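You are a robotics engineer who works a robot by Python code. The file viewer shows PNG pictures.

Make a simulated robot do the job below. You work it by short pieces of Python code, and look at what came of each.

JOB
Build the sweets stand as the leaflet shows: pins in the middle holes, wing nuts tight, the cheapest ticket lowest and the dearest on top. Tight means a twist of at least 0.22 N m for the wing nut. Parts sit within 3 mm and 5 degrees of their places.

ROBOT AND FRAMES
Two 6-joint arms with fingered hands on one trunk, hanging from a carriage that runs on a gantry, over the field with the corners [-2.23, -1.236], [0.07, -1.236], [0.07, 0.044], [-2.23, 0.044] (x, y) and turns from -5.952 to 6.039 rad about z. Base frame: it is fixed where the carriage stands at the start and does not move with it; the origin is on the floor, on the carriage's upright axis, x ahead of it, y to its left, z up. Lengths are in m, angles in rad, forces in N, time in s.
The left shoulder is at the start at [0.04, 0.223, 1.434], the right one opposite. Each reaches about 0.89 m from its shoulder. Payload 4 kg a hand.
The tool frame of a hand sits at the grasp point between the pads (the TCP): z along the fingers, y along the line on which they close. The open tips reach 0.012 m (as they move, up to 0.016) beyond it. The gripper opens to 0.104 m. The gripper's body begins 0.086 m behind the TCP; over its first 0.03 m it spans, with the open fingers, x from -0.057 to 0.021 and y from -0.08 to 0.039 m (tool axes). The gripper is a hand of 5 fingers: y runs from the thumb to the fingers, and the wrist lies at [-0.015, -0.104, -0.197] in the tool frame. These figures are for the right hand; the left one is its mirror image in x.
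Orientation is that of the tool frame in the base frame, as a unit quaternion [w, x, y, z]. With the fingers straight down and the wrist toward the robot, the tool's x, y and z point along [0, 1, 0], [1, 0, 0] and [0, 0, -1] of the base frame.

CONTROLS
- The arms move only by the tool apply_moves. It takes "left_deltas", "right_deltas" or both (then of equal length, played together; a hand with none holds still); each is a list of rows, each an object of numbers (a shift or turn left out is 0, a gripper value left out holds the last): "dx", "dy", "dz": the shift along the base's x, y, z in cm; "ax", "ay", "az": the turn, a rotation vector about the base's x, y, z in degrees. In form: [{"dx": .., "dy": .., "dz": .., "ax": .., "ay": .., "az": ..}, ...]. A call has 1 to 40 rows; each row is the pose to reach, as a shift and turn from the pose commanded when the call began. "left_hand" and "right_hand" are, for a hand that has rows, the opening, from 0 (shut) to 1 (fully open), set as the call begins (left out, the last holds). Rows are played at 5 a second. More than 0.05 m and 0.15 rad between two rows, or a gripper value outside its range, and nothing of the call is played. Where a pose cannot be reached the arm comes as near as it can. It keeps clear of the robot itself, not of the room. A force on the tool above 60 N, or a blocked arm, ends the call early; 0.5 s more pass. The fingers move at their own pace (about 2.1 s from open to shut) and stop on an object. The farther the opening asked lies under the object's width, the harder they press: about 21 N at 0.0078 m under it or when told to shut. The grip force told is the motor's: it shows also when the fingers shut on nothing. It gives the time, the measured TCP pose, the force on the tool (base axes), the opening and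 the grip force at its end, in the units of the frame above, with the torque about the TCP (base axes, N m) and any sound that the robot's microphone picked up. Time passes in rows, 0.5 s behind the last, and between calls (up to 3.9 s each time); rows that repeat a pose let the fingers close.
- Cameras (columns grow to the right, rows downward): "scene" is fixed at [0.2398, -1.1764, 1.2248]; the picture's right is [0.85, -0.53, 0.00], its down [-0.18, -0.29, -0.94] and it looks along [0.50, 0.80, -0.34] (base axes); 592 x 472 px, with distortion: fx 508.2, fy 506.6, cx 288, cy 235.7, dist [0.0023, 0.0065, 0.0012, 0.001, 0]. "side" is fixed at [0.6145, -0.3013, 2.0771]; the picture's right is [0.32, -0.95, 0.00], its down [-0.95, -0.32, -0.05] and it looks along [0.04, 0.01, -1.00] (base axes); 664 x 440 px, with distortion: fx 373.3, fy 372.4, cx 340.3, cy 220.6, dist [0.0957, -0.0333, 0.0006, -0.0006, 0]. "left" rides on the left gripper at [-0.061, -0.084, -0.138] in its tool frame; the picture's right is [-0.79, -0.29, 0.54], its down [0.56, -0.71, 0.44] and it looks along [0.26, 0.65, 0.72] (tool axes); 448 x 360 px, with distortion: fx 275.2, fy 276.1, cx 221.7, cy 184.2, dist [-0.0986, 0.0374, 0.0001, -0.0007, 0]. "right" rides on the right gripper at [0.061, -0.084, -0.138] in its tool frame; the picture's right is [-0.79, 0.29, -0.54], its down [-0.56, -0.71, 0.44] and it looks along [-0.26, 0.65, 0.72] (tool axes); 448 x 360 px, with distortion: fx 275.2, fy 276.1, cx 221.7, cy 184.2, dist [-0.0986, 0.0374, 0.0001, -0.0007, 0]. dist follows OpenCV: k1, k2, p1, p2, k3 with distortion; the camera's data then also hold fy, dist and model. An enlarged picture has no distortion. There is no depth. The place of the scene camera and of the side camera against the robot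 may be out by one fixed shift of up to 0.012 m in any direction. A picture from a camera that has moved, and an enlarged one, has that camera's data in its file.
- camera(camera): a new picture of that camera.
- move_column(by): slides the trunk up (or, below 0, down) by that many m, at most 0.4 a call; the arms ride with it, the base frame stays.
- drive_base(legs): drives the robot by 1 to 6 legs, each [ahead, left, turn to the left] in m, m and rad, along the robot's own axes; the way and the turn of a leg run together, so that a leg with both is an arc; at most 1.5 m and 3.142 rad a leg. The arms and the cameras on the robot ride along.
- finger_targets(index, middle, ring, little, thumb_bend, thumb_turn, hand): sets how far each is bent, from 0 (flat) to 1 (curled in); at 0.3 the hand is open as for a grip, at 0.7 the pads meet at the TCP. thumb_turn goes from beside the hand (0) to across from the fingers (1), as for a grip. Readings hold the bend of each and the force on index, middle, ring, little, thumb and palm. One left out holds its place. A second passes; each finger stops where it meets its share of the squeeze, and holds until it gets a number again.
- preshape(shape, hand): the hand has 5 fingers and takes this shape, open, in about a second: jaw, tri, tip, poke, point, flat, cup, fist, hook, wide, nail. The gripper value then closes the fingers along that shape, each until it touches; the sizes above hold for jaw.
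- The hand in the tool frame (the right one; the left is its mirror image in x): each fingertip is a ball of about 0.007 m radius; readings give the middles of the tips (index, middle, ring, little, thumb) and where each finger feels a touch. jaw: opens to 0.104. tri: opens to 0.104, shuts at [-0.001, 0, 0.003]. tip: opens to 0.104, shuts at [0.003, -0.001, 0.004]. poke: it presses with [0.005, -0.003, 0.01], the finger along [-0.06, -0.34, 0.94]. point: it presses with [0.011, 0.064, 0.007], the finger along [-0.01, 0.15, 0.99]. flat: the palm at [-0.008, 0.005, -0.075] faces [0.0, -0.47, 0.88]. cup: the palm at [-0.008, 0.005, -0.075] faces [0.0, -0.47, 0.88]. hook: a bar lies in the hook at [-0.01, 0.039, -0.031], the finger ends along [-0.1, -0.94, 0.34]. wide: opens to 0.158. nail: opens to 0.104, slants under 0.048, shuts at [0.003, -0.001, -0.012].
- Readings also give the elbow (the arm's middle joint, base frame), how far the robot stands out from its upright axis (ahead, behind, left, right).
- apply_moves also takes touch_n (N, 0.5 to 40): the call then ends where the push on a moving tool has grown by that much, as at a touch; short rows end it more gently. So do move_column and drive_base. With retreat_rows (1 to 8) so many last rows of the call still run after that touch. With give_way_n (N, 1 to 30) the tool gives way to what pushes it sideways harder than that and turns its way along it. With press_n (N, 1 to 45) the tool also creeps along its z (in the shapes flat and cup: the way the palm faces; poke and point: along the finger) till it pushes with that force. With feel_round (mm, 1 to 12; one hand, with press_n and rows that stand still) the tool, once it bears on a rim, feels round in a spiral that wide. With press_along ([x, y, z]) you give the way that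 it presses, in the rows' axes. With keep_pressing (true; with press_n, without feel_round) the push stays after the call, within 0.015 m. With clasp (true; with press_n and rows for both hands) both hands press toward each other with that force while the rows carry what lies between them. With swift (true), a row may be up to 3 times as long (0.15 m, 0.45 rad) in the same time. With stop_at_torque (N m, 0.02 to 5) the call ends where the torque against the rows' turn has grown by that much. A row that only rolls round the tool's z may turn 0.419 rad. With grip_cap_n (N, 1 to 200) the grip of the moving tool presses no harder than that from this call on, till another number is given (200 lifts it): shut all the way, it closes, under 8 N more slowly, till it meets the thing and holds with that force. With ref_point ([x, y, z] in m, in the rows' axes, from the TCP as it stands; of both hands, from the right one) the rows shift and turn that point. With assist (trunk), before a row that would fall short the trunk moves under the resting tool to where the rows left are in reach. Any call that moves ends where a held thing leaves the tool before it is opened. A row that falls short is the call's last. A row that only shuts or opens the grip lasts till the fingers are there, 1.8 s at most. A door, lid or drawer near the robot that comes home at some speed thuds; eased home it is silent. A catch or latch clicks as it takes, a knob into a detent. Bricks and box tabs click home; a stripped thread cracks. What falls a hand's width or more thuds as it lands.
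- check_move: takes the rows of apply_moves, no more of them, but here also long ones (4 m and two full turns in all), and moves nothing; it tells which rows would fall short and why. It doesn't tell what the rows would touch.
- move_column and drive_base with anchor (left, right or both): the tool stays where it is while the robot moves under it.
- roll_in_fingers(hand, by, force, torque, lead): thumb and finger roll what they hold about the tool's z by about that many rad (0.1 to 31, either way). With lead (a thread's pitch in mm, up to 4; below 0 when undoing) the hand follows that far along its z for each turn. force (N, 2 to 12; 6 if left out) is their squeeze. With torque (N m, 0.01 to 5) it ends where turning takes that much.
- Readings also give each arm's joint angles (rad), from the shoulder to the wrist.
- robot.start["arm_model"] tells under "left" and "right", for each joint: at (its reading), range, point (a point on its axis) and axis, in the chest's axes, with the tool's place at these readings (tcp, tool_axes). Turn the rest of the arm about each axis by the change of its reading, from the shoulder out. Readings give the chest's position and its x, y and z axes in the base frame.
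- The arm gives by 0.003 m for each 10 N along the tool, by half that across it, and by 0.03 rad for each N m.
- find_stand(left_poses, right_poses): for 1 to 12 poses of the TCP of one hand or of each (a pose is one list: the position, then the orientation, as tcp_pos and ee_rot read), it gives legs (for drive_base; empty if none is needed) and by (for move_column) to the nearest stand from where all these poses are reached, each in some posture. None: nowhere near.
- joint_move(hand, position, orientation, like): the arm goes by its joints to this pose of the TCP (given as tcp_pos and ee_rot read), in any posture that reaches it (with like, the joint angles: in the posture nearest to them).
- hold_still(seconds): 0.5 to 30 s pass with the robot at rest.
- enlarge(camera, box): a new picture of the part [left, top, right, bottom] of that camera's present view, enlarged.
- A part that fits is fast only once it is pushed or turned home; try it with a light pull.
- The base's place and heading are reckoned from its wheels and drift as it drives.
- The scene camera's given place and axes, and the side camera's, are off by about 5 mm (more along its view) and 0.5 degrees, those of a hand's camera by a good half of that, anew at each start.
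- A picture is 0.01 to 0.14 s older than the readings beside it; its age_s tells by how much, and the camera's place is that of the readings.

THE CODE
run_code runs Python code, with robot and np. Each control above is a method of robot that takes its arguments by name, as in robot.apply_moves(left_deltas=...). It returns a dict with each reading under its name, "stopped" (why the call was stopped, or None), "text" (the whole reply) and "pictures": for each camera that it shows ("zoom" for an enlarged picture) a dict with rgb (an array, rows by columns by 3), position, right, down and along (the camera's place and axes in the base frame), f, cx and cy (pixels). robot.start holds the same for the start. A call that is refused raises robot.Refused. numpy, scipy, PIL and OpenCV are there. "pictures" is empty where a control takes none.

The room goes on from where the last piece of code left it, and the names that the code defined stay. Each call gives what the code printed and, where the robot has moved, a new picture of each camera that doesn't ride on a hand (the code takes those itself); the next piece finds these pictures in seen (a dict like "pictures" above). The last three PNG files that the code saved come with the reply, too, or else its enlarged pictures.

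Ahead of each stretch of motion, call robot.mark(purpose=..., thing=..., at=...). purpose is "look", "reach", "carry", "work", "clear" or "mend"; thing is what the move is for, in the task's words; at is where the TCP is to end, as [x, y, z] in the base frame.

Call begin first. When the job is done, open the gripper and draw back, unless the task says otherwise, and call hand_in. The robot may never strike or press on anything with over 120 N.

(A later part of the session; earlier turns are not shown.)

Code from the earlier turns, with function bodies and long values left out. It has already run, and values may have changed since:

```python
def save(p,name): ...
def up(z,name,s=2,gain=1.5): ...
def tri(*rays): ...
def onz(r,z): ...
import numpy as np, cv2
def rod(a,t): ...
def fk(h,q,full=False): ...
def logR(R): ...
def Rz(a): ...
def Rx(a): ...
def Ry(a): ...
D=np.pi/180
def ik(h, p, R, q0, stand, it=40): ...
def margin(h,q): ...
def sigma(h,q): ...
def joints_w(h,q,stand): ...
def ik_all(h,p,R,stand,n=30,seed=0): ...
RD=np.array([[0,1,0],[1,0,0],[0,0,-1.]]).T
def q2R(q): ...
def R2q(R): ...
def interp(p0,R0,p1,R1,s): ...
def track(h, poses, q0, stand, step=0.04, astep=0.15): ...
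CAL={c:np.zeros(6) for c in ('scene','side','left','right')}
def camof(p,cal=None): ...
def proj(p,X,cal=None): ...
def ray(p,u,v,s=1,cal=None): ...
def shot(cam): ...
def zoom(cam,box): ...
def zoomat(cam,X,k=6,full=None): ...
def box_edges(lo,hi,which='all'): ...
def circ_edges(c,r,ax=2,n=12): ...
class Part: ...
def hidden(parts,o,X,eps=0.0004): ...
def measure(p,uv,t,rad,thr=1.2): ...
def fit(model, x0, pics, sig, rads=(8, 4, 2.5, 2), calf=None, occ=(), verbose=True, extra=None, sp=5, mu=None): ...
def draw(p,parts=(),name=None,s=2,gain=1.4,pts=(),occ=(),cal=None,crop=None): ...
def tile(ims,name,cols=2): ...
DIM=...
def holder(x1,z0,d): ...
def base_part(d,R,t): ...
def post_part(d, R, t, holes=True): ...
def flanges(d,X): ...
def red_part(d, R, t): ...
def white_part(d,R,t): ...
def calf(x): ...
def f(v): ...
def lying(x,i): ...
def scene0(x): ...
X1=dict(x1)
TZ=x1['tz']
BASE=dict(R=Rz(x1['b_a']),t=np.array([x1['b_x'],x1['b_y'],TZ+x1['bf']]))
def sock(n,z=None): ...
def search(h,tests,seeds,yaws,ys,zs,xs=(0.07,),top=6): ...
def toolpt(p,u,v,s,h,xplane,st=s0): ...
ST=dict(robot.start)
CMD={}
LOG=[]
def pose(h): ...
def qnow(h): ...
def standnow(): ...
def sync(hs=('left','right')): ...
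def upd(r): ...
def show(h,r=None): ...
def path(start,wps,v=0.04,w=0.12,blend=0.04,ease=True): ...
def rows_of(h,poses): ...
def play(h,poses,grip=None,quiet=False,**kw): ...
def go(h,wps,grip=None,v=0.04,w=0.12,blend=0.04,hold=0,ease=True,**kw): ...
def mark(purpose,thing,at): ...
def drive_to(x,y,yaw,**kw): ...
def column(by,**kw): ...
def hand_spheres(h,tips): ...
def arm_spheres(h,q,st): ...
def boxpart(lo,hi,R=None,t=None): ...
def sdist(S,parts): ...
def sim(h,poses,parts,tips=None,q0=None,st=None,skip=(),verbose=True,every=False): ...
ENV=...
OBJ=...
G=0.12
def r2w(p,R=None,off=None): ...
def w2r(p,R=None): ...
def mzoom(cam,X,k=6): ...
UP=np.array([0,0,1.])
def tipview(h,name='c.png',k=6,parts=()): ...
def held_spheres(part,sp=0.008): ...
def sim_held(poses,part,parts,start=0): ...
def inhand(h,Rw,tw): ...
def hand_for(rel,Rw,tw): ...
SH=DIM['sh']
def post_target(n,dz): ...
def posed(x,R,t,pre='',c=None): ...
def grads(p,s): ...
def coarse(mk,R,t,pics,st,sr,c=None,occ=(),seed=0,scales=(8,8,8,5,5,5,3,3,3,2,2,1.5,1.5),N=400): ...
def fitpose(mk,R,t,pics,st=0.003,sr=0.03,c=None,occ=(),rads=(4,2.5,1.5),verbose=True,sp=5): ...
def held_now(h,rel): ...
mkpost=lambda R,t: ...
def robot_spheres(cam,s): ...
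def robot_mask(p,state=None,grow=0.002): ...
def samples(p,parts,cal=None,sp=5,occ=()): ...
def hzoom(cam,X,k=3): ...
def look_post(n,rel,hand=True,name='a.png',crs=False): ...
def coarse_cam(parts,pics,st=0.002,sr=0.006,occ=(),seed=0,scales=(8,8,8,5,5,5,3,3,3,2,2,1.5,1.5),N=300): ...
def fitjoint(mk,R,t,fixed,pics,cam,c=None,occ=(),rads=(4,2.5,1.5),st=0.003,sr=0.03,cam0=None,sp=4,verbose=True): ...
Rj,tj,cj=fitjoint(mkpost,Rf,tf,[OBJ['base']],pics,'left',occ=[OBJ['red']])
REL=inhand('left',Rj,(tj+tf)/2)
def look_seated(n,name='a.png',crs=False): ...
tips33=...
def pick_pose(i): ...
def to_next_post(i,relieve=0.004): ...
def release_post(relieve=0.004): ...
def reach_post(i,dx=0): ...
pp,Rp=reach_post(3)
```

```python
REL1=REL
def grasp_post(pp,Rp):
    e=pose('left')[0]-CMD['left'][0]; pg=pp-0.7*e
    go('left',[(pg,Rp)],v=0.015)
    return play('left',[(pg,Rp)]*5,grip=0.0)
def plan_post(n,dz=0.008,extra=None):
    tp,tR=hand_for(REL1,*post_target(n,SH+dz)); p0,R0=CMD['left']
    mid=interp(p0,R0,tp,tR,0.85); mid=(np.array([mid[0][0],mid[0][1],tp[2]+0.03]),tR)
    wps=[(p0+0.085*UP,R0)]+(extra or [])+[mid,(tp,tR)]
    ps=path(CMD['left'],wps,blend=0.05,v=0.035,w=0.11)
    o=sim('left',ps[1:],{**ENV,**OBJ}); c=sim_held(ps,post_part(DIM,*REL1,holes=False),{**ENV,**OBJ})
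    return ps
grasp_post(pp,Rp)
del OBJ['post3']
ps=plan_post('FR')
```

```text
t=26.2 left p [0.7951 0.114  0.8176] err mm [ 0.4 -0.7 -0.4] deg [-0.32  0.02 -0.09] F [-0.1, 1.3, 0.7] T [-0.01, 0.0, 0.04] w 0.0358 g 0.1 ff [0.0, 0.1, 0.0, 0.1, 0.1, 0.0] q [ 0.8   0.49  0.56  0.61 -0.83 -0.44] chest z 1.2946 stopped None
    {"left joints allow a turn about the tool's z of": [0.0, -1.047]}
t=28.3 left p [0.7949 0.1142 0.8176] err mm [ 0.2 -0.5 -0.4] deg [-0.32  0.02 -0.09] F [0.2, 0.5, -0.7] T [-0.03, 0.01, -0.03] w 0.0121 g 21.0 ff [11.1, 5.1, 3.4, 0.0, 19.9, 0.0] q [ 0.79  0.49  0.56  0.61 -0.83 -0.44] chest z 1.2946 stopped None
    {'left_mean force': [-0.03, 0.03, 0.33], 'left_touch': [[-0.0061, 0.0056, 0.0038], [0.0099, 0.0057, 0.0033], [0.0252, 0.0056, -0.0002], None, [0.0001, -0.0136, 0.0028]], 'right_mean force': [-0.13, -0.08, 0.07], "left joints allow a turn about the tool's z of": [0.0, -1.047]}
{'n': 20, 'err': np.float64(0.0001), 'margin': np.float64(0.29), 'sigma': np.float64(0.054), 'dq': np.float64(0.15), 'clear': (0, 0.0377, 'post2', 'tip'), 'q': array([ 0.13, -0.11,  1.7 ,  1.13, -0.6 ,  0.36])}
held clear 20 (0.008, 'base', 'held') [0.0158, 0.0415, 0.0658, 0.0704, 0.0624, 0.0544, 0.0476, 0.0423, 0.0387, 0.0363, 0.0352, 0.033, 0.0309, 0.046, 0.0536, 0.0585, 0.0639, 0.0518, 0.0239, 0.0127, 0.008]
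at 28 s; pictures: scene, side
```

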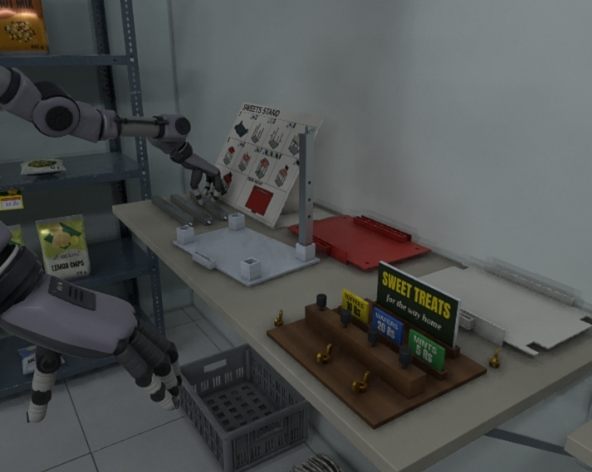

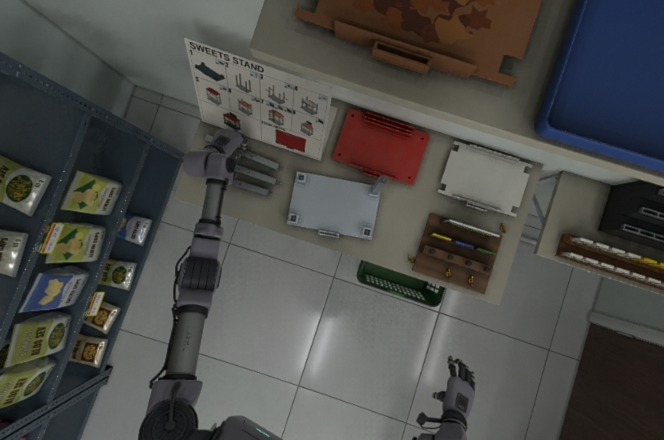

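```python
mark('carry','post',hand_for(REL1,*post_target('FR',0))[0])
r=play('left',ps)
Rf,tf,pics=look_post('FR',(REL1[0],REL1[1]+[0,-0.002,0.003]),crs=True)
tile([draw(p,[post_part(DIM,Rf,tf),OBJ['base']],s=1) for p in pics[:4]],'a.png')
```

```text
t=32.9 left p [ 0.6652 -0.3729  0.9723] err mm [ 0.5 -0.5 -0.6] deg [-0.12 -0.04  0.14] F [-0.7, 0.0, -1.2] T [0.0, -0.02, 0.01] w 0.011 g 21.1 ff [11.2, 5.3, 3.5, 0.0, 19.9, 0.0] q [ 0.13 -0.12  1.7   1.14 -0.59  0.36] chest z 1.2946 stopped None
    {'left_touch': [[-0.0066, 0.0073, 0.0042], [0.0103, 0.0068, 0.0032], [0.0264, 0.0044, 0.0], None, [-0.0008, -0.014, 0.0032]], "left joints allow a turn about the tool's z of": [0.175, -3.142]}
scene n=116 med=0.20  scene n=155 med=0.20  side n=120 med=0.35
tx=0.0001(0.0001)  ty=0.0001(0.0002)  tz=-0.0000(0.0001)  rx=0.0008(0.0011)  ry=-0.0005(0.0007)  rz=-0.0001(0.0055)
fixed: tilt [1.04 0.03 1.3 ] foot mm [-2.21 -2.48  6.75]
at 33 s; pictures: scene, side, a.png
```

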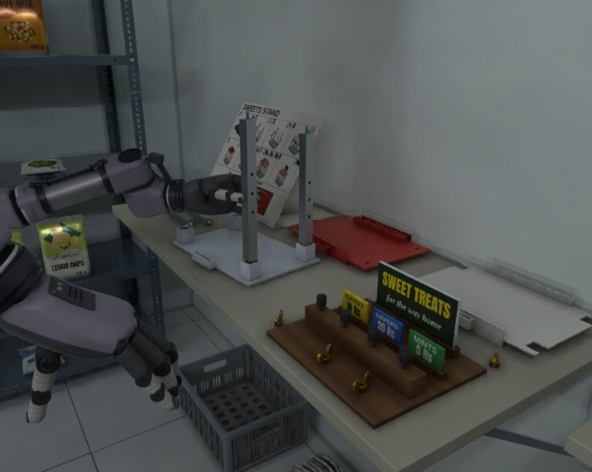

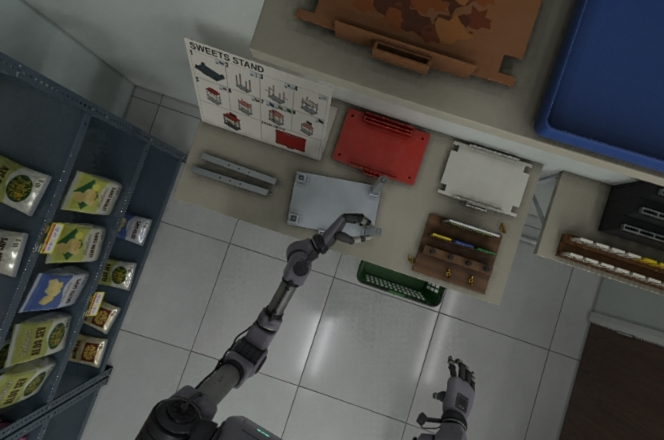

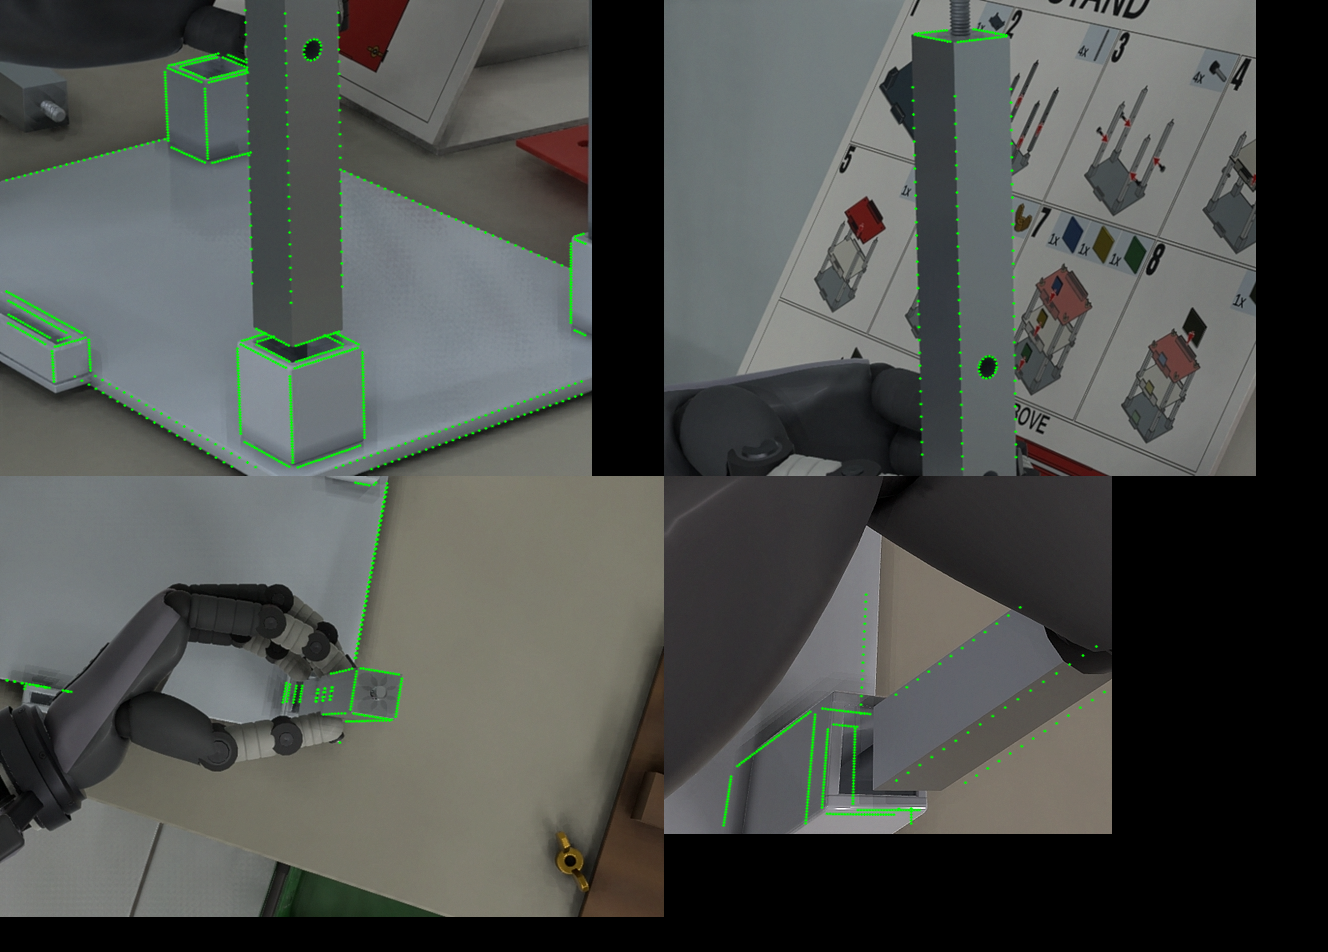

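```python
CALJ=[cj['left']]
def align_post(n,Rf,tf,dz=0.002):
    rel=inhand('left',Rf,tf)
    go('left',[hand_for(rel,*post_target(n,SH+dz))],v=0.005,w=0.02,ease=False)
    Rf,tf,pics=look_post(n,rel)
    Rj,tj,cj=fitjoint(mkpost,Rf,tf,[OBJ['base']],pics,'left',occ=[v for k,v in OBJ.items() if k!='base'],verbose=False)
    CALJ.append(cj['left']); print(cj['left'])
    print('joint: tilt',(BASE['R'].T@logR(Rj@BASE['R'].T)/D).round(2),'foot mm',(BASE['R'].T@(tj-sock(n)-SH*UP)*1000).round(2))
    tile([draw(p,[post_part(DIM,Rj,tj),OBJ['base']],s=1,cal=cj) for p in pics[:4]],'a.png')
    return Rj,tj
CAL['left']=(CAL['left']+2*cj['left'])/3
Rj,tj=align_post('FR',Rf,tf)
```

```text
t=33.8 left p [ 0.666  -0.3665  0.9663] err mm [-0.4  0.9 -1.7] deg [-0.3  -0.08  0.14] F [0.1, 1.4, -2.7] T [0.01, -0.01, -0.02] w 0.011 g 21.2 ff [11.1, 5.3, 3.5, 0.0, 20.1, 0.0] q [ 0.14 -0.07  1.66  1.25 -0.59  0.29] chest z 1.2946 stopped None
    {'left_touch': [[-0.0073, 0.0065, 0.0047], [0.0104, 0.0062, 0.004], [0.0261, 0.005, -0.0003], None, [-0.0001, -0.014, 0.0033]], "left joints allow a turn about the tool's z of": [0.175, -2.967]}
scene n=120 med=0.18  scene n=162 med=0.17  side n=113 med=0.31
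tx=0.0002(0.0001)  ty=0.0001(0.0002)  tz=0.0005(0.0001)  rx=-0.0039(0.0011)  ry=-0.0043(0.0007)  rz=0.0002(0.0054)
fixed: tilt [-0.25 -0.21  0.01] foot mm [0.25 0.03 2.54]
[ 0.0008  0.002   0.0042 -0.0118  0.0048 -0.0012]
joint: tilt [-0.3 -0.2  0.1] foot mm [ 0.16 -0.18  2.61]
at 34 s; pictures: scene, side, a.png
```

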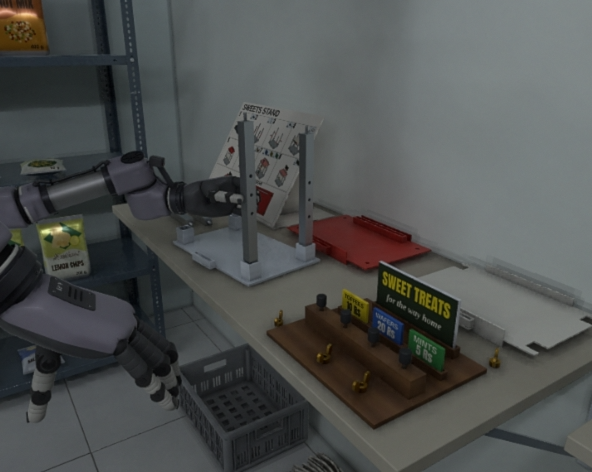

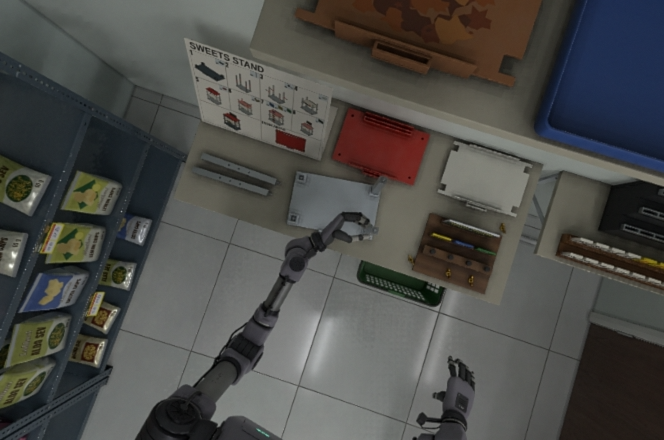

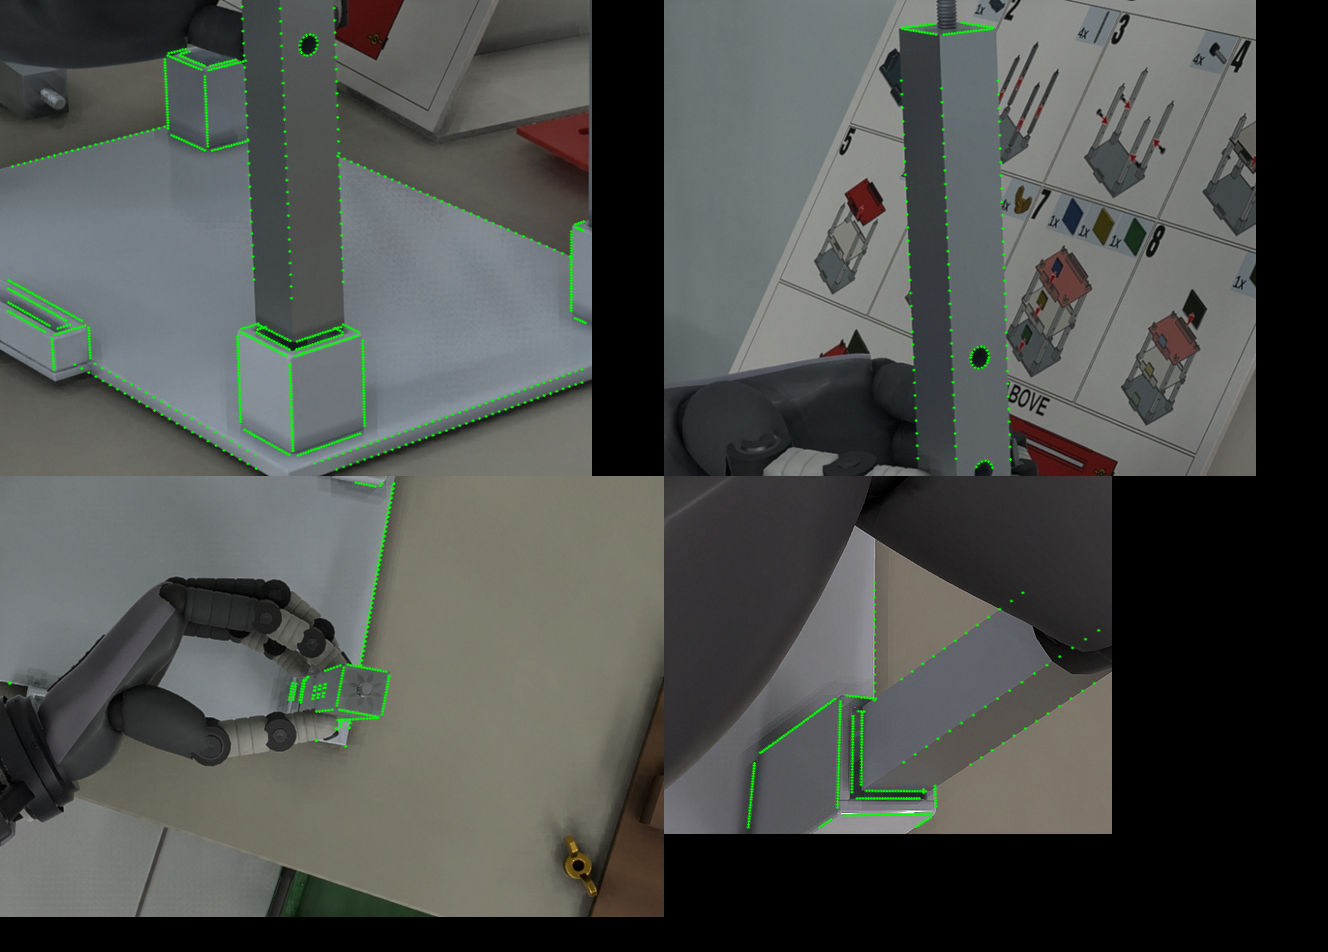

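```python
def insert_post(n,Rj,tj):
    p0,R0=CMD['left']; e=tj-sock(n)-SH*UP; lat=np.array([e[0],e[1],0]); gap=e[2]
    a=p0-lat-(gap-0.0005)*UP
    ps=[(a,R0),(a-0.002*UP,R0),(a-0.005*UP,R0)]+path((a-0.005*UP,R0),[(a-(SH+0.0035)*UP,R0)],v=0.005,ease=False)
    z0=pose('left')[0][2]
    mark('work','post',a-SH*UP)
    r=play('left',ps,touch_n=7)
    dep=z0-pose('left')[0][2]-gap; print('depth mm',dep*1000); return dep
dep=insert_post('FR',Rj,tj)
if dep>0.03: look_seated('FR')
```

```text
t=36.2 left p [ 0.6676 -0.3658  0.9306] err mm [1.4 1.5 2.2] deg [-0.35 -0.26  0.2 ] F [-0.5, 0.1, 3.3] T [0.0, 0.03, -0.03] w 0.011 g 20.9 ff [11.2, 5.8, 2.7, 0.0, 20.1, 0.0] q [ 0.15 -0.04  1.54  1.46 -0.57  0.09] chest z 1.2948 stopped None
    {'left_touch': [[-0.0066, 0.0069, 0.0037], [0.0105, 0.006, 0.004], [0.0262, 0.0036, 0.0016], None, [0.001, -0.0137, 0.0027]], "left joints allow a turn about the tool's z of": [0.0, -2.793]}
depth mm 33.09435860708105
FR tilt [-0.38  0.3  -0.33] foot mm [0.32 0.38 0.57] top mm [1.68 2.09 0.56]
at 36 s; pictures: scene, side, a.png
```

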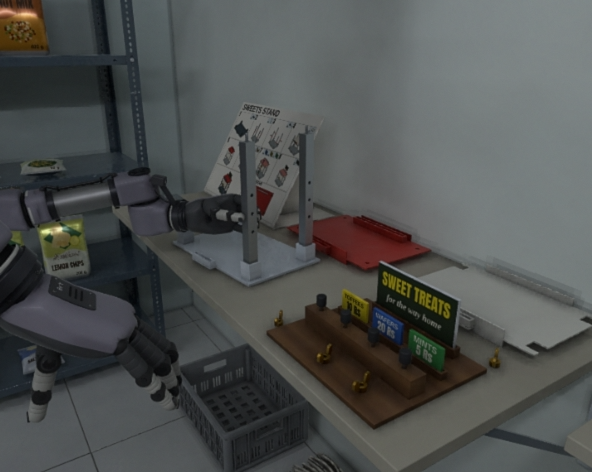

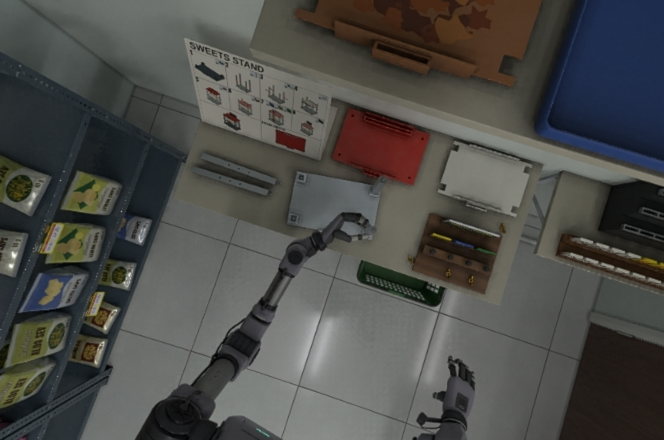

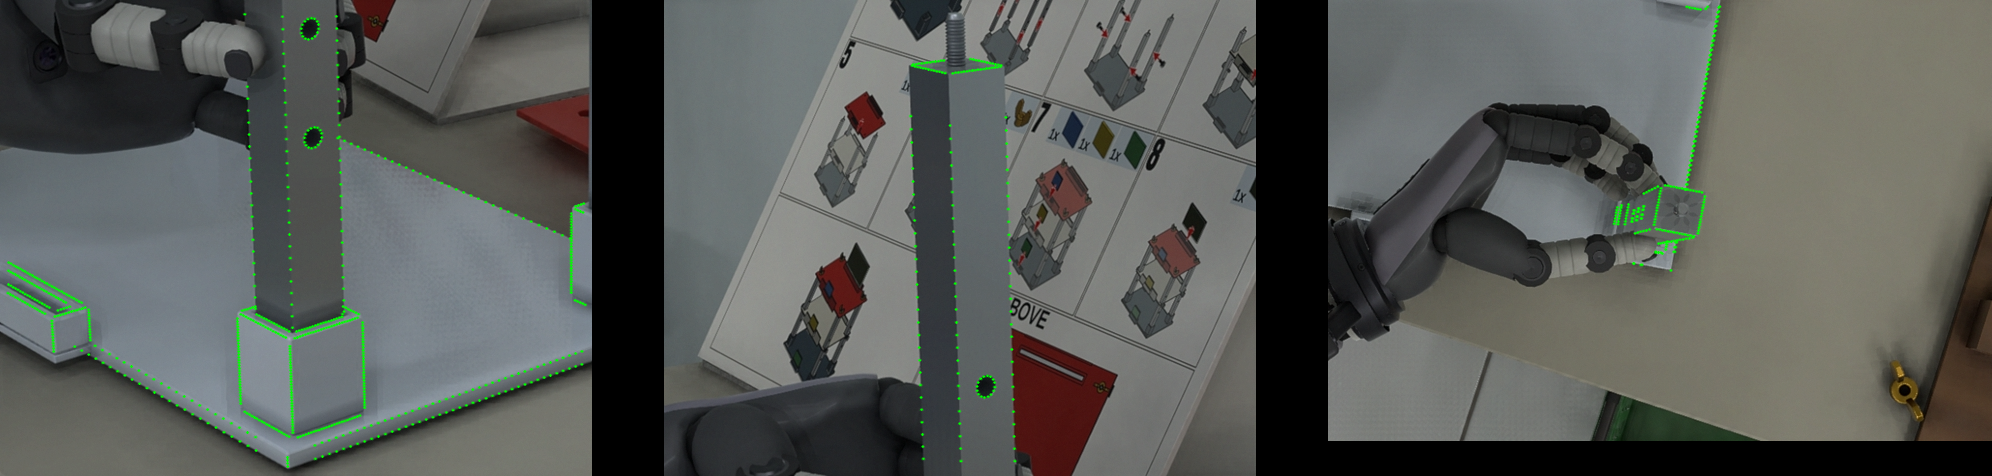

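```python
OBJ['PFR']=post_part(DIM,*post_target('FR',0))
def pick_pose(i):
    R,t=lying(X1,i); p=t+R[:,2]*G; p[2]=0.8155
    return p,Rz(X1['p%d_a'%i])@RD
release_post(0.003)
look_seated('FR',None)
pp,Rp=reach_post(2,0.0005)
zz=tipview('left',parts=[OBJ['post1'],OBJ['post2']])
```

```text
t=37.9 left p [ 0.6606 -0.3363  0.9311] err mm [-1.2  1.3  0.3] deg [-0.3  -0.08  0.14] F [-0.7, 0.1, 0.3] T [-0.02, 0.0, -0.02] w 0.0331 g 0.0 ff [0.0, 0.1, 0.0, 0.1, 0.0, 0.0] q [ 0.11  0.03  1.58  1.51 -0.57  0.11] chest z 1.2946 stopped None
    {"left joints allow a turn about the tool's z of": [0.0, -2.793]}
FR tilt [-0.03  0.07 -0.83] foot mm [0.16 0.08 0.56] top mm [0.47 0.24 0.56]
{'n': 17, 'err': np.float64(0.0001), 'margin': np.float64(0.47), 'sigma': np.float64(0.048), 'dq': np.float64(0.14), 'clear': (16, 0.0113, 'post2', 'tip'), 'q': array([ 0.38,  0.56,  1.22,  0.52, -1.01, -0.  ])}
t=41.6 left p [0.7347 0.108  0.8385] err mm [0.2 0.7 1. ] deg [-0.16  0.   -0.14] F [-0.2, 0.3, 0.0] T [-0.02, 0.0, 0.02] w 0.0331 g 0.0 ff [0.0, 0.0, 0.1, 0.0, 0.0, 0.0] q [ 0.38  0.57  1.23  0.53 -1.   -0.  ] chest z 1.2947 stopped None
    {"left joints allow a turn about the tool's z of": [0.873, -1.745]}
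at 42 s; pictures: scene, side, c.png
```

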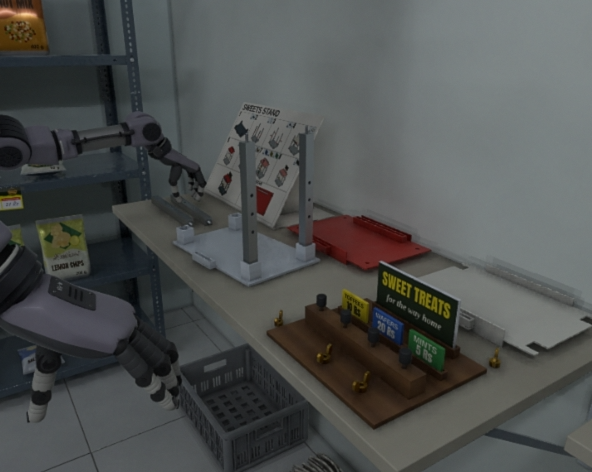

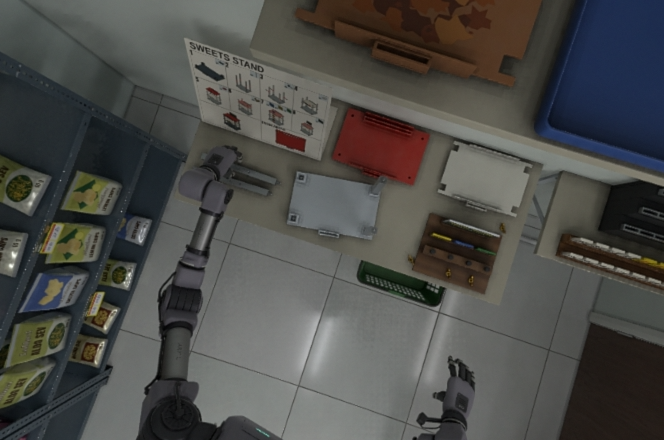

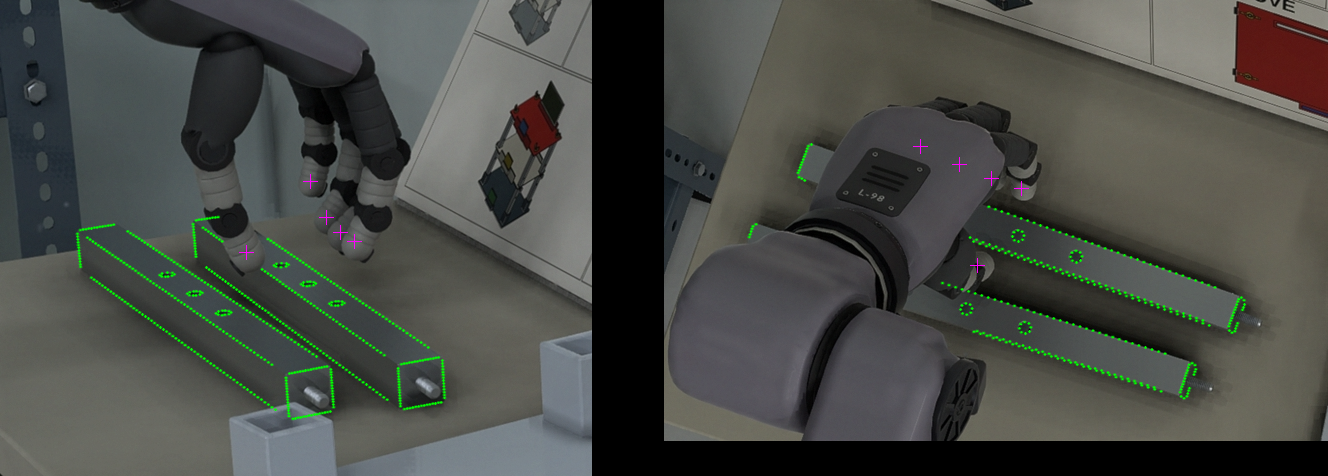

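```python
REL1=(REL1[0],REL1[1]+[0,-0.001,0.0015])
def plan_post(n,dz=0.008,extra=None):
    tp,tR=hand_for(REL1,*post_target(n,SH+dz)); p0,R0=CMD['left']
    mid=interp(p0,R0,tp,tR,0.85); mid=(np.array([mid[0][0],mid[0][1],tp[2]+0.03]),tR)
    wps=[(p0+0.085*UP,R0)]+(extra or [])+[mid,(tp,tR)]
    ps=path(CMD['left'],wps,blend=0.05,v=0.035,w=0.11)
    o=sim('left',ps[1:],{**ENV,**OBJ}); c=sim_held(ps,post_part(DIM,*REL1,holes=False),{**ENV,**OBJ})
    return ps,(o['err']<0.002 and o['clear'][1]>0.01 and c>0.007)
grasp_post(pp,Rp)
del OBJ['post2']
ps,ok=plan_post('BL')
if ok and ST['left_grip_force']>15:
    mark('carry','post',hand_for(REL1,*post_target('BL',0))[0])
    r=play('left',ps)
    Rf,tf,pics=look_post('BL',REL1,crs=True)
    tile([draw(p,[post_part(DIM,Rf,tf),OBJ['base']],s=1) for p in pics[:4]],'a.png')
```

```text
t=42.8 left p [0.733  0.1074 0.8139] err mm [-1.4  0.5 -0.9] deg [-0.16 -0.16  0.02] F [-0.7, 0.1, 0.6] T [0.01, -0.01, -0.03] w 0.0331 g 0.0 ff [0.1, 0.0, 0.0, 0.1, 0.0, 0.0] q [ 0.38  0.54  1.16  0.52 -0.95 -0.03] chest z 1.2946 stopped None
    {"left joints allow a turn about the tool's z of": [0.698, -1.745]}
t=44.5 left p [0.7328 0.1073 0.814 ] err mm [-1.6  0.4 -0.8] deg [-0.16 -0.16  0.02] F [-0.6, -1.1, 1.4] T [0.0, -0.01, 0.0] w 0.0114 g 20.9 ff [12.3, 5.0, 2.8, 0.0, 20.9, 0.1] q [ 0.38  0.54  1.16  0.52 -0.95 -0.03] chest z 1.2947 stopped None
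    {'left_mean force': [-0.07, 0.08, 0.19], 'left_touch': [[-0.0069, 0.0096, 0.0037], [0.0096, 0.0082, 0.004], [0.0268, 0.0079, -0.0005], None, [0.0003, -0.0107, 0.0027]], 'right_mean force': [-0.11, -0.11, 0.12], "left joints allow a turn about the tool's z of": [0.698, -1.745]}
{'n': 18, 'err': np.float64(0.0), 'margin': np.float64(0.73), 'sigma': np.float64(0.055), 'dq': np.float64(0.12), 'clear': (0, 0.0316, 'post1', 'tip'), 'q': array([ 0.42,  0.55,  1.09,  2.12, -0.79, -0.08])}
held clear 18 (0.008, 'base', 'held') [0.0115, 0.0306, 0.0547, 0.0622, 0.0579, 0.0542, 0.0515, 0.0498, 0.0492, 0.0498, 0.0513, 0.0521, 0.054, 0.0573, 0.062, 0.0507, 0.0324, 0.017, 0.008]
t=46.8 left p [0.7451 0.0441 0.9368] err mm [0. 0. 0.] deg [0. 0. 0.] F [-0.3, -0.2, -0.6] T [-0.02, 0.01, -0.01] w 0.0001 g 10.2 ff [0.1, 0.1, 0.1, 0.1, 0.0, 0.1] q [ 0.36  0.74  1.4   1.1  -1.03  0.22] chest z 1.2946 stopped stopped in row 10 (left hand): the held thing left the tool; the commanded pose is now the measured one
    {"left joints allow a turn about the tool's z of": [0.873, -2.094], 'stopped in row 10 (left hand)': 'the held thing left the tool; the commanded pose is now the measured one'}
scene n=80 med=0.55  scene n=7 med=0.37  side n=21 med=0.57
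tx=-0.0001(0.0007)  ty=0.0008(0.0009)  tz=-0.0010(0.0010)  rx=-0.0082(0.0056)  ry=-0.0013(0.0172)  rz=0.0029(0.0114)
fixed: tilt [58.26 -7.35 -5.54] foot mm [  8.85 261.66  25.8 ]
at 47 s; pictures: scene, side, a.png
```

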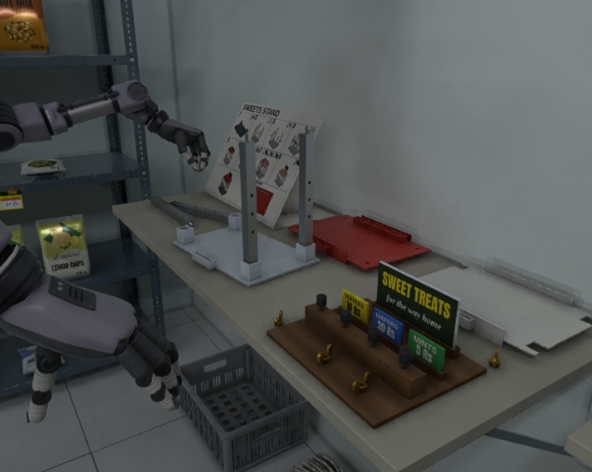

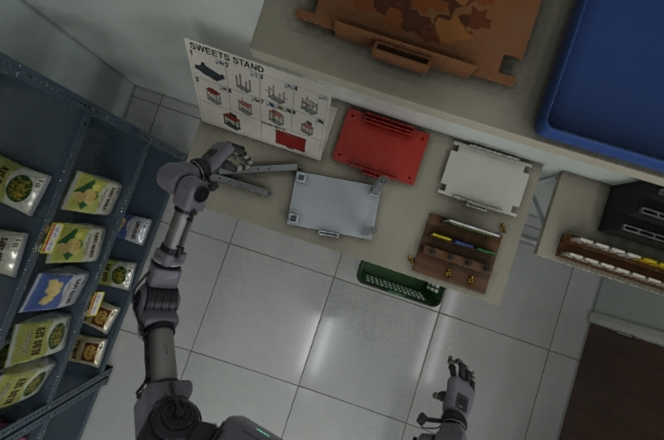

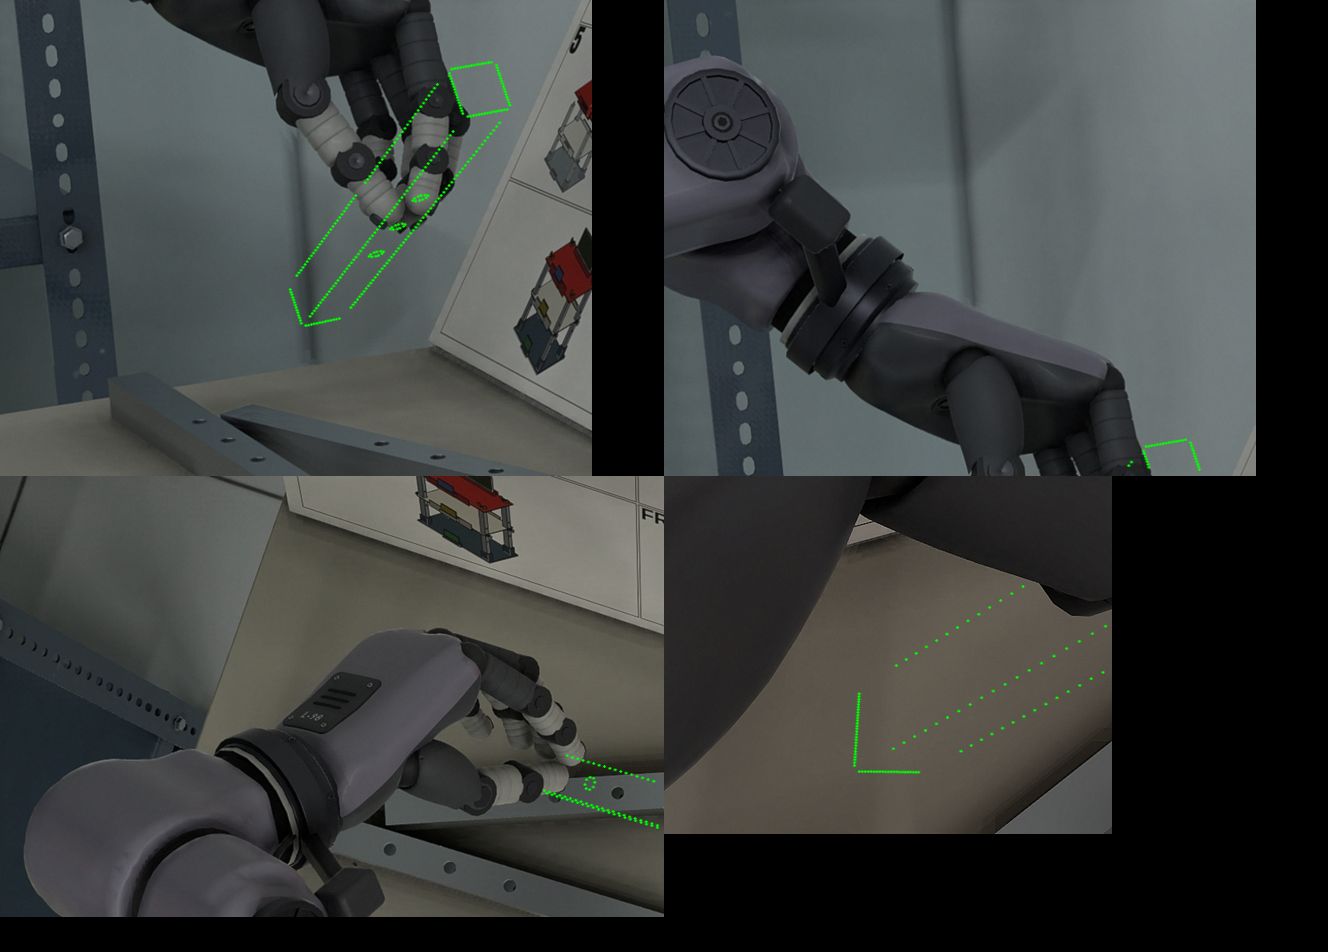

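```python
print(LOG[-1]['text'][:900])
za=mzoom('side',[0.72,0.05,0.81],3.2); zb=mzoom('scene',[0.72,0.05,0.81],4)
draw(za,[OBJ['base']],'a.png',s=2); draw(zb,[OBJ['base']],'b.png',s=2)
hh=robot_mask(shot('left')); draw(hh,[OBJ['base']],'c.png',s=3)
```

```text
t: 46.8
left_tcp_pos: [0.7451, 0.0441, 0.9368]
left_ee_rot: [0.209, 0.68, 0.684, -0.165]
left_force: [-0.3, -0.2, -0.6]
left_wrist_torque: [-0.02, 0.01, -0.01]
left_width: 0.0001
left_grip_force: 10.2
left_shape: jaw
left_bend: [0.7, 0.7, 0.7, 0.71, 0.7, 1.0]
left_finger forces: [0.1, 0.1, 0.1, 0.1, 0.0, 0.1]
left_fingertips: [[-0.005, 0.0058, 0.0033], [0.0102, 0.0058, 0.0032], [0.0261, 0.0068, 0.0003], [0.0445, 0.0054, -0.0115], [0.0005, -0.0068, 0.0029]]
left_joint angles: [0.36, 0.737, 0.0, 1.4, 1.1, -1.028, 0.215]
left_elbow: [0.3128, 0.1088, 1.0664]
right_tcp_pos: [0.3162, -0.7264, 0.9073]
right_ee_rot: [-0.001, 0.777, 0.63, -0.001]
right_force: [0.9, 0.8, 0.4]
right_wrist_torque: [-0.02, 0.02, -0.03]
right_width: 0.104
right_grip_force: 0.1
right_shape: jaw
right_bend: [0.3, 0.3, 0.3, 0.3, 0.3, 0.98]
right_finger forces: [0.1, 0.0, 0.0, 0.0, 0.0, 0.0]
right_fingertips: [[0.0113, 0.
at 47 s; pictures: a.png, b.png, c.png
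```

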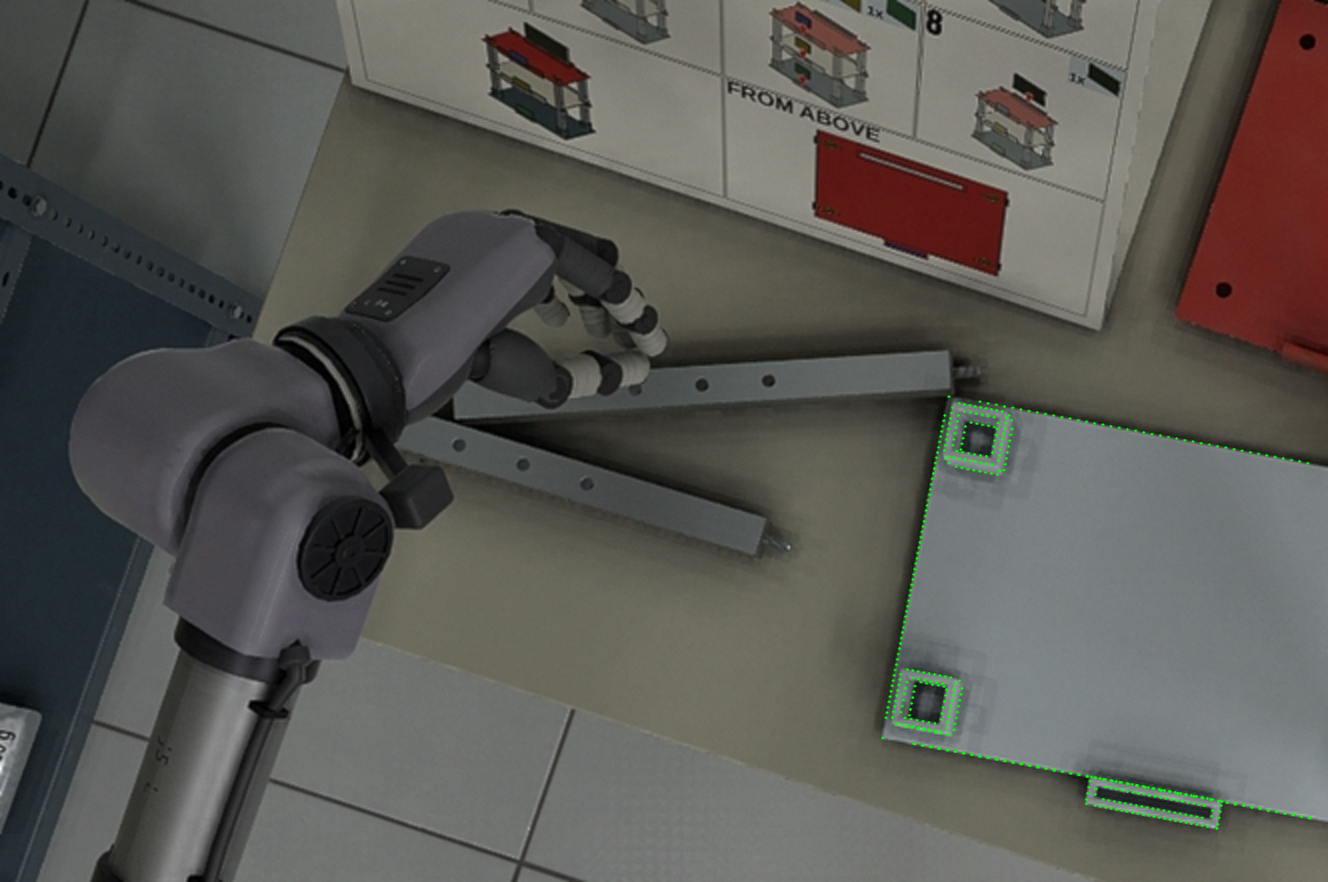

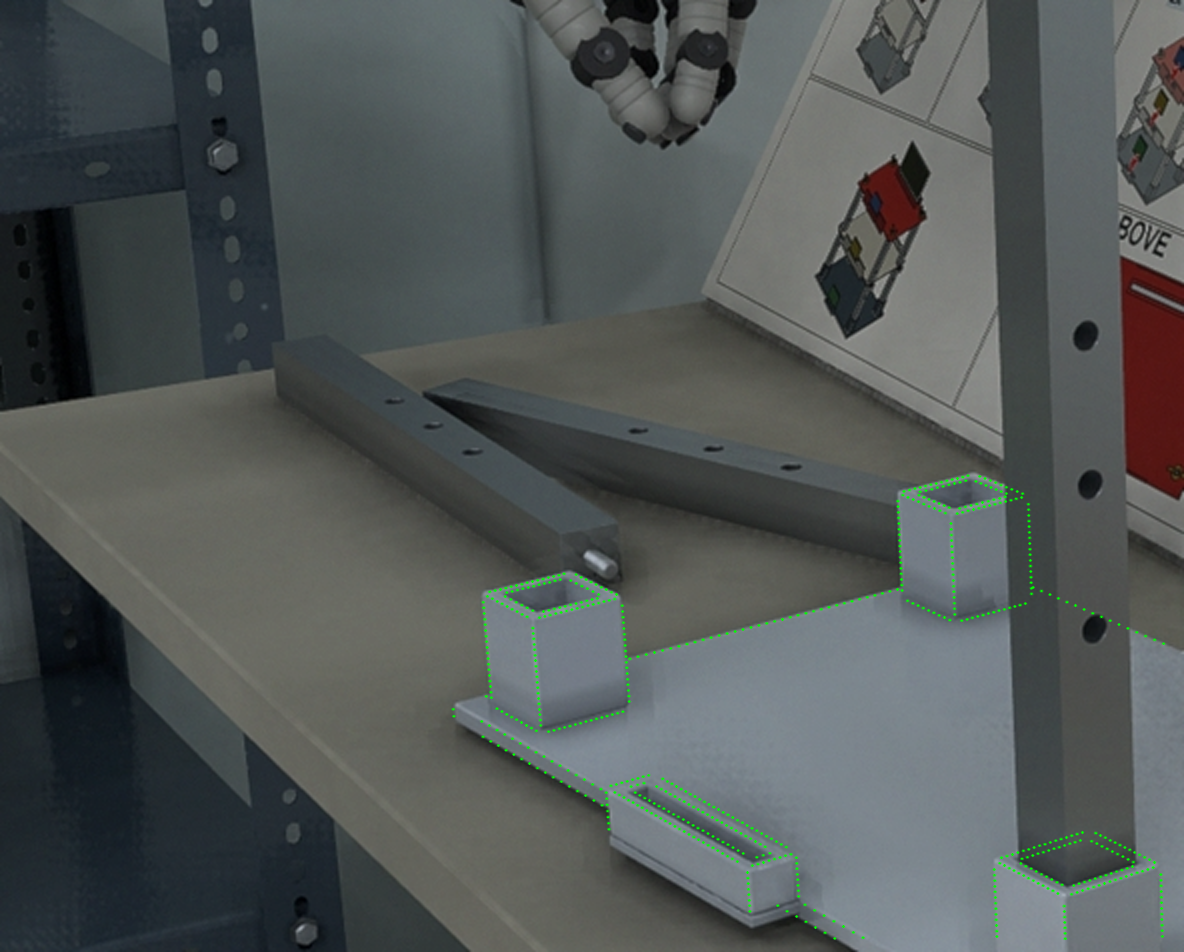

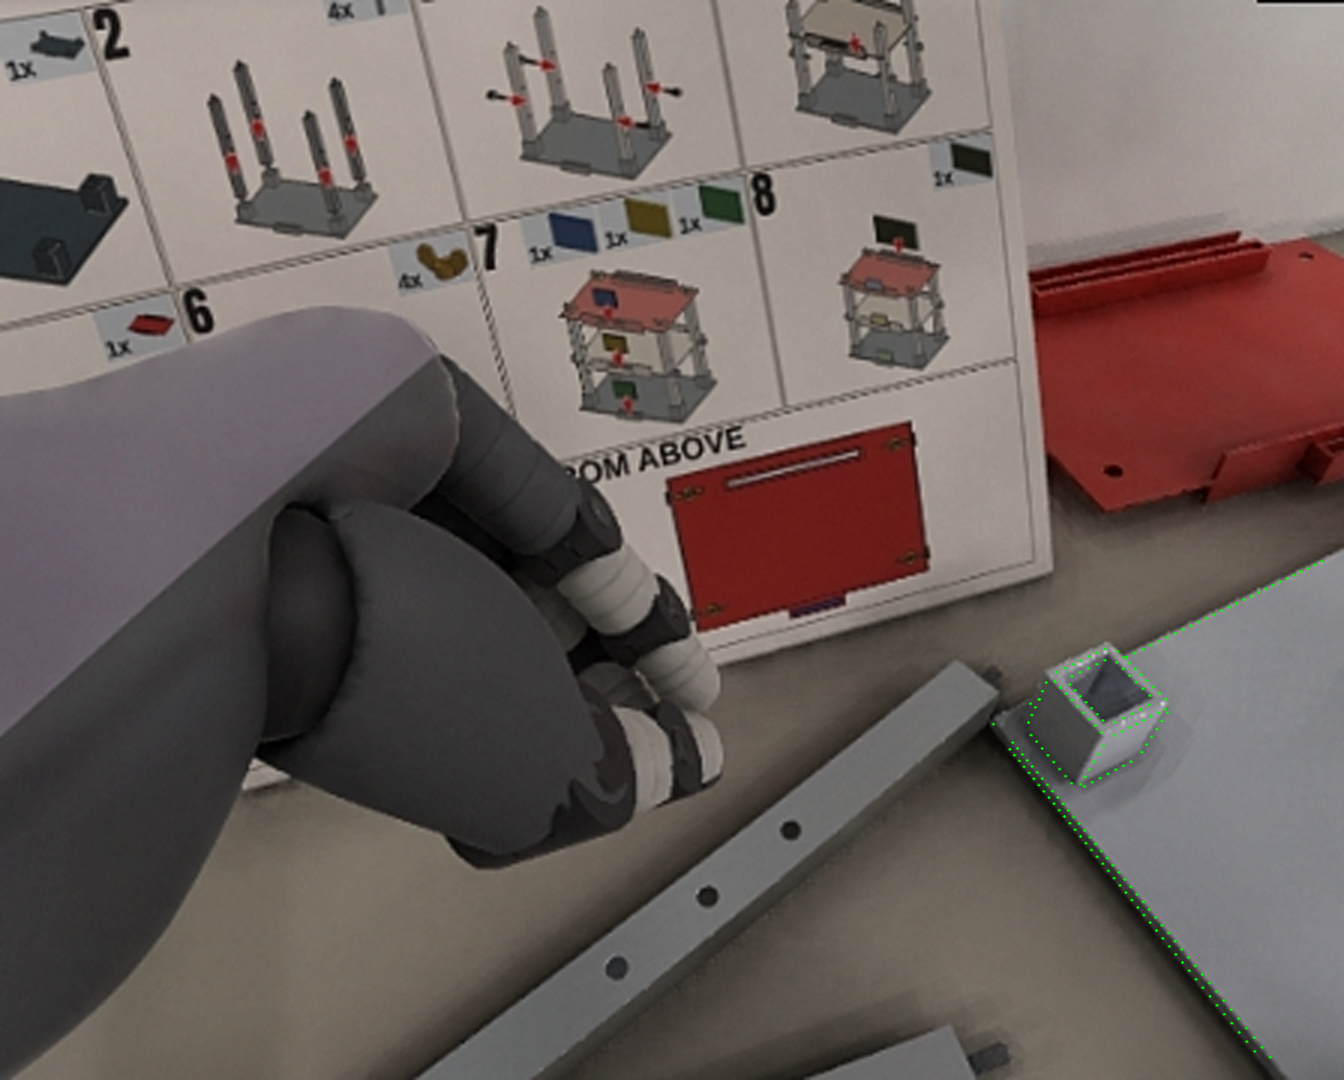

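```python
m1=tri(ray(za,523,464,2),ray(zb,433,425,2)); m2=tri(ray(za,702,385,2),ray(zb,713,448,2)); print(m1,m2)
e1=onz(ray(za,587,484,2),0.8193)-onz(ray(za,458,445,2),0.8193); e2=onz(ray(za,768,381,2),0.8193)-onz(ray(za,636,390,2),0.8193)
X1['p1_x'],X1['p1_y']=m1[0][:2]; X1['p2_x'],X1['p2_y']=m2[0][:2]
X1['p1_a']=np.arctan2(e1[0],-e1[1]); X1['p2_a']=np.arctan2(e2[0],-e2[1])
pics=[za,zb,mzoom('side',[0.72,0.0,0.81],6),mzoom('scene',[0.72,0.05,0.81],6)]
sig={k:(0.002 if k[-1]!='a' else 0.02) for k in ['p1_x','p1_y','p1_a','p2_x','p2_y','p2_a','b_x','b_y','b_a']}
mod=lambda x:[post_part(DIM,*lying(x,1)),post_part(DIM,*lying(x,2)),base_part(DIM,Rz(x['b_a']),[x['b_x'],x['b_y'],TZ+x['bf']])]
xx=fit(mod,X1,pics,sig,rads=(5,3,1.5),occ=[OBJ['PFR'],OBJ['PBR']])
for k in sig:
    if k[0]=='p': X1[k]=xx[k]
print(X1['b_x'],X1['b_y'],X1['b_a'])
for i in (1,2): OBJ['post%d'%i]=post_part(DIM,*lying(X1,i))
tile([draw(p,mod(xx),s=1) for p in pics],'a.png')
pp,Rp=w2r(*pick_pose(2))
ps=path(CMD['left'],[(pp+0.06*UP,Rp),(pp,Rp)]); sim('left',ps,{k:v for k,v in {**ENV,**OBJ}.items() if k not in('post2','table')},tips33)
```

```text
(array([0.6862, 0.1086, 0.8195]), array([0., 0.])) (array([0.755 , 0.0333, 0.8194]), array([0., 0.]))
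side n=585 med=0.21  scene n=637 med=0.17  side n=525 med=0.27  scene n=628 med=0.19
p1_x=0.6863(0.0001)  p1_y=0.1087(0.0002)  p1_a=0.0237(0.0011)  p2_x=0.7552(0.0001)  p2_y=0.0336(0.0001)  p2_a=0.3830(0.0011)  b_x=0.7202(0.0001)  b_y=-0.2467(0.0001)  b_a=0.1329(0.0007)
0.7203453556432136 -0.24699198530497052 0.1338854697090103
{'n': 9, 'err': np.float64(0.0), 'margin': np.float64(0.73), 'sigma': np.float64(0.084), 'dq': np.float64(0.18), 'clear': (8, 0.0225, 'post1', 'thumb'), 'q': array([ 0.44,  0.32,  1.14, -0.02, -1.03,  0.54])}
at 47 s; pictures: a.png
```

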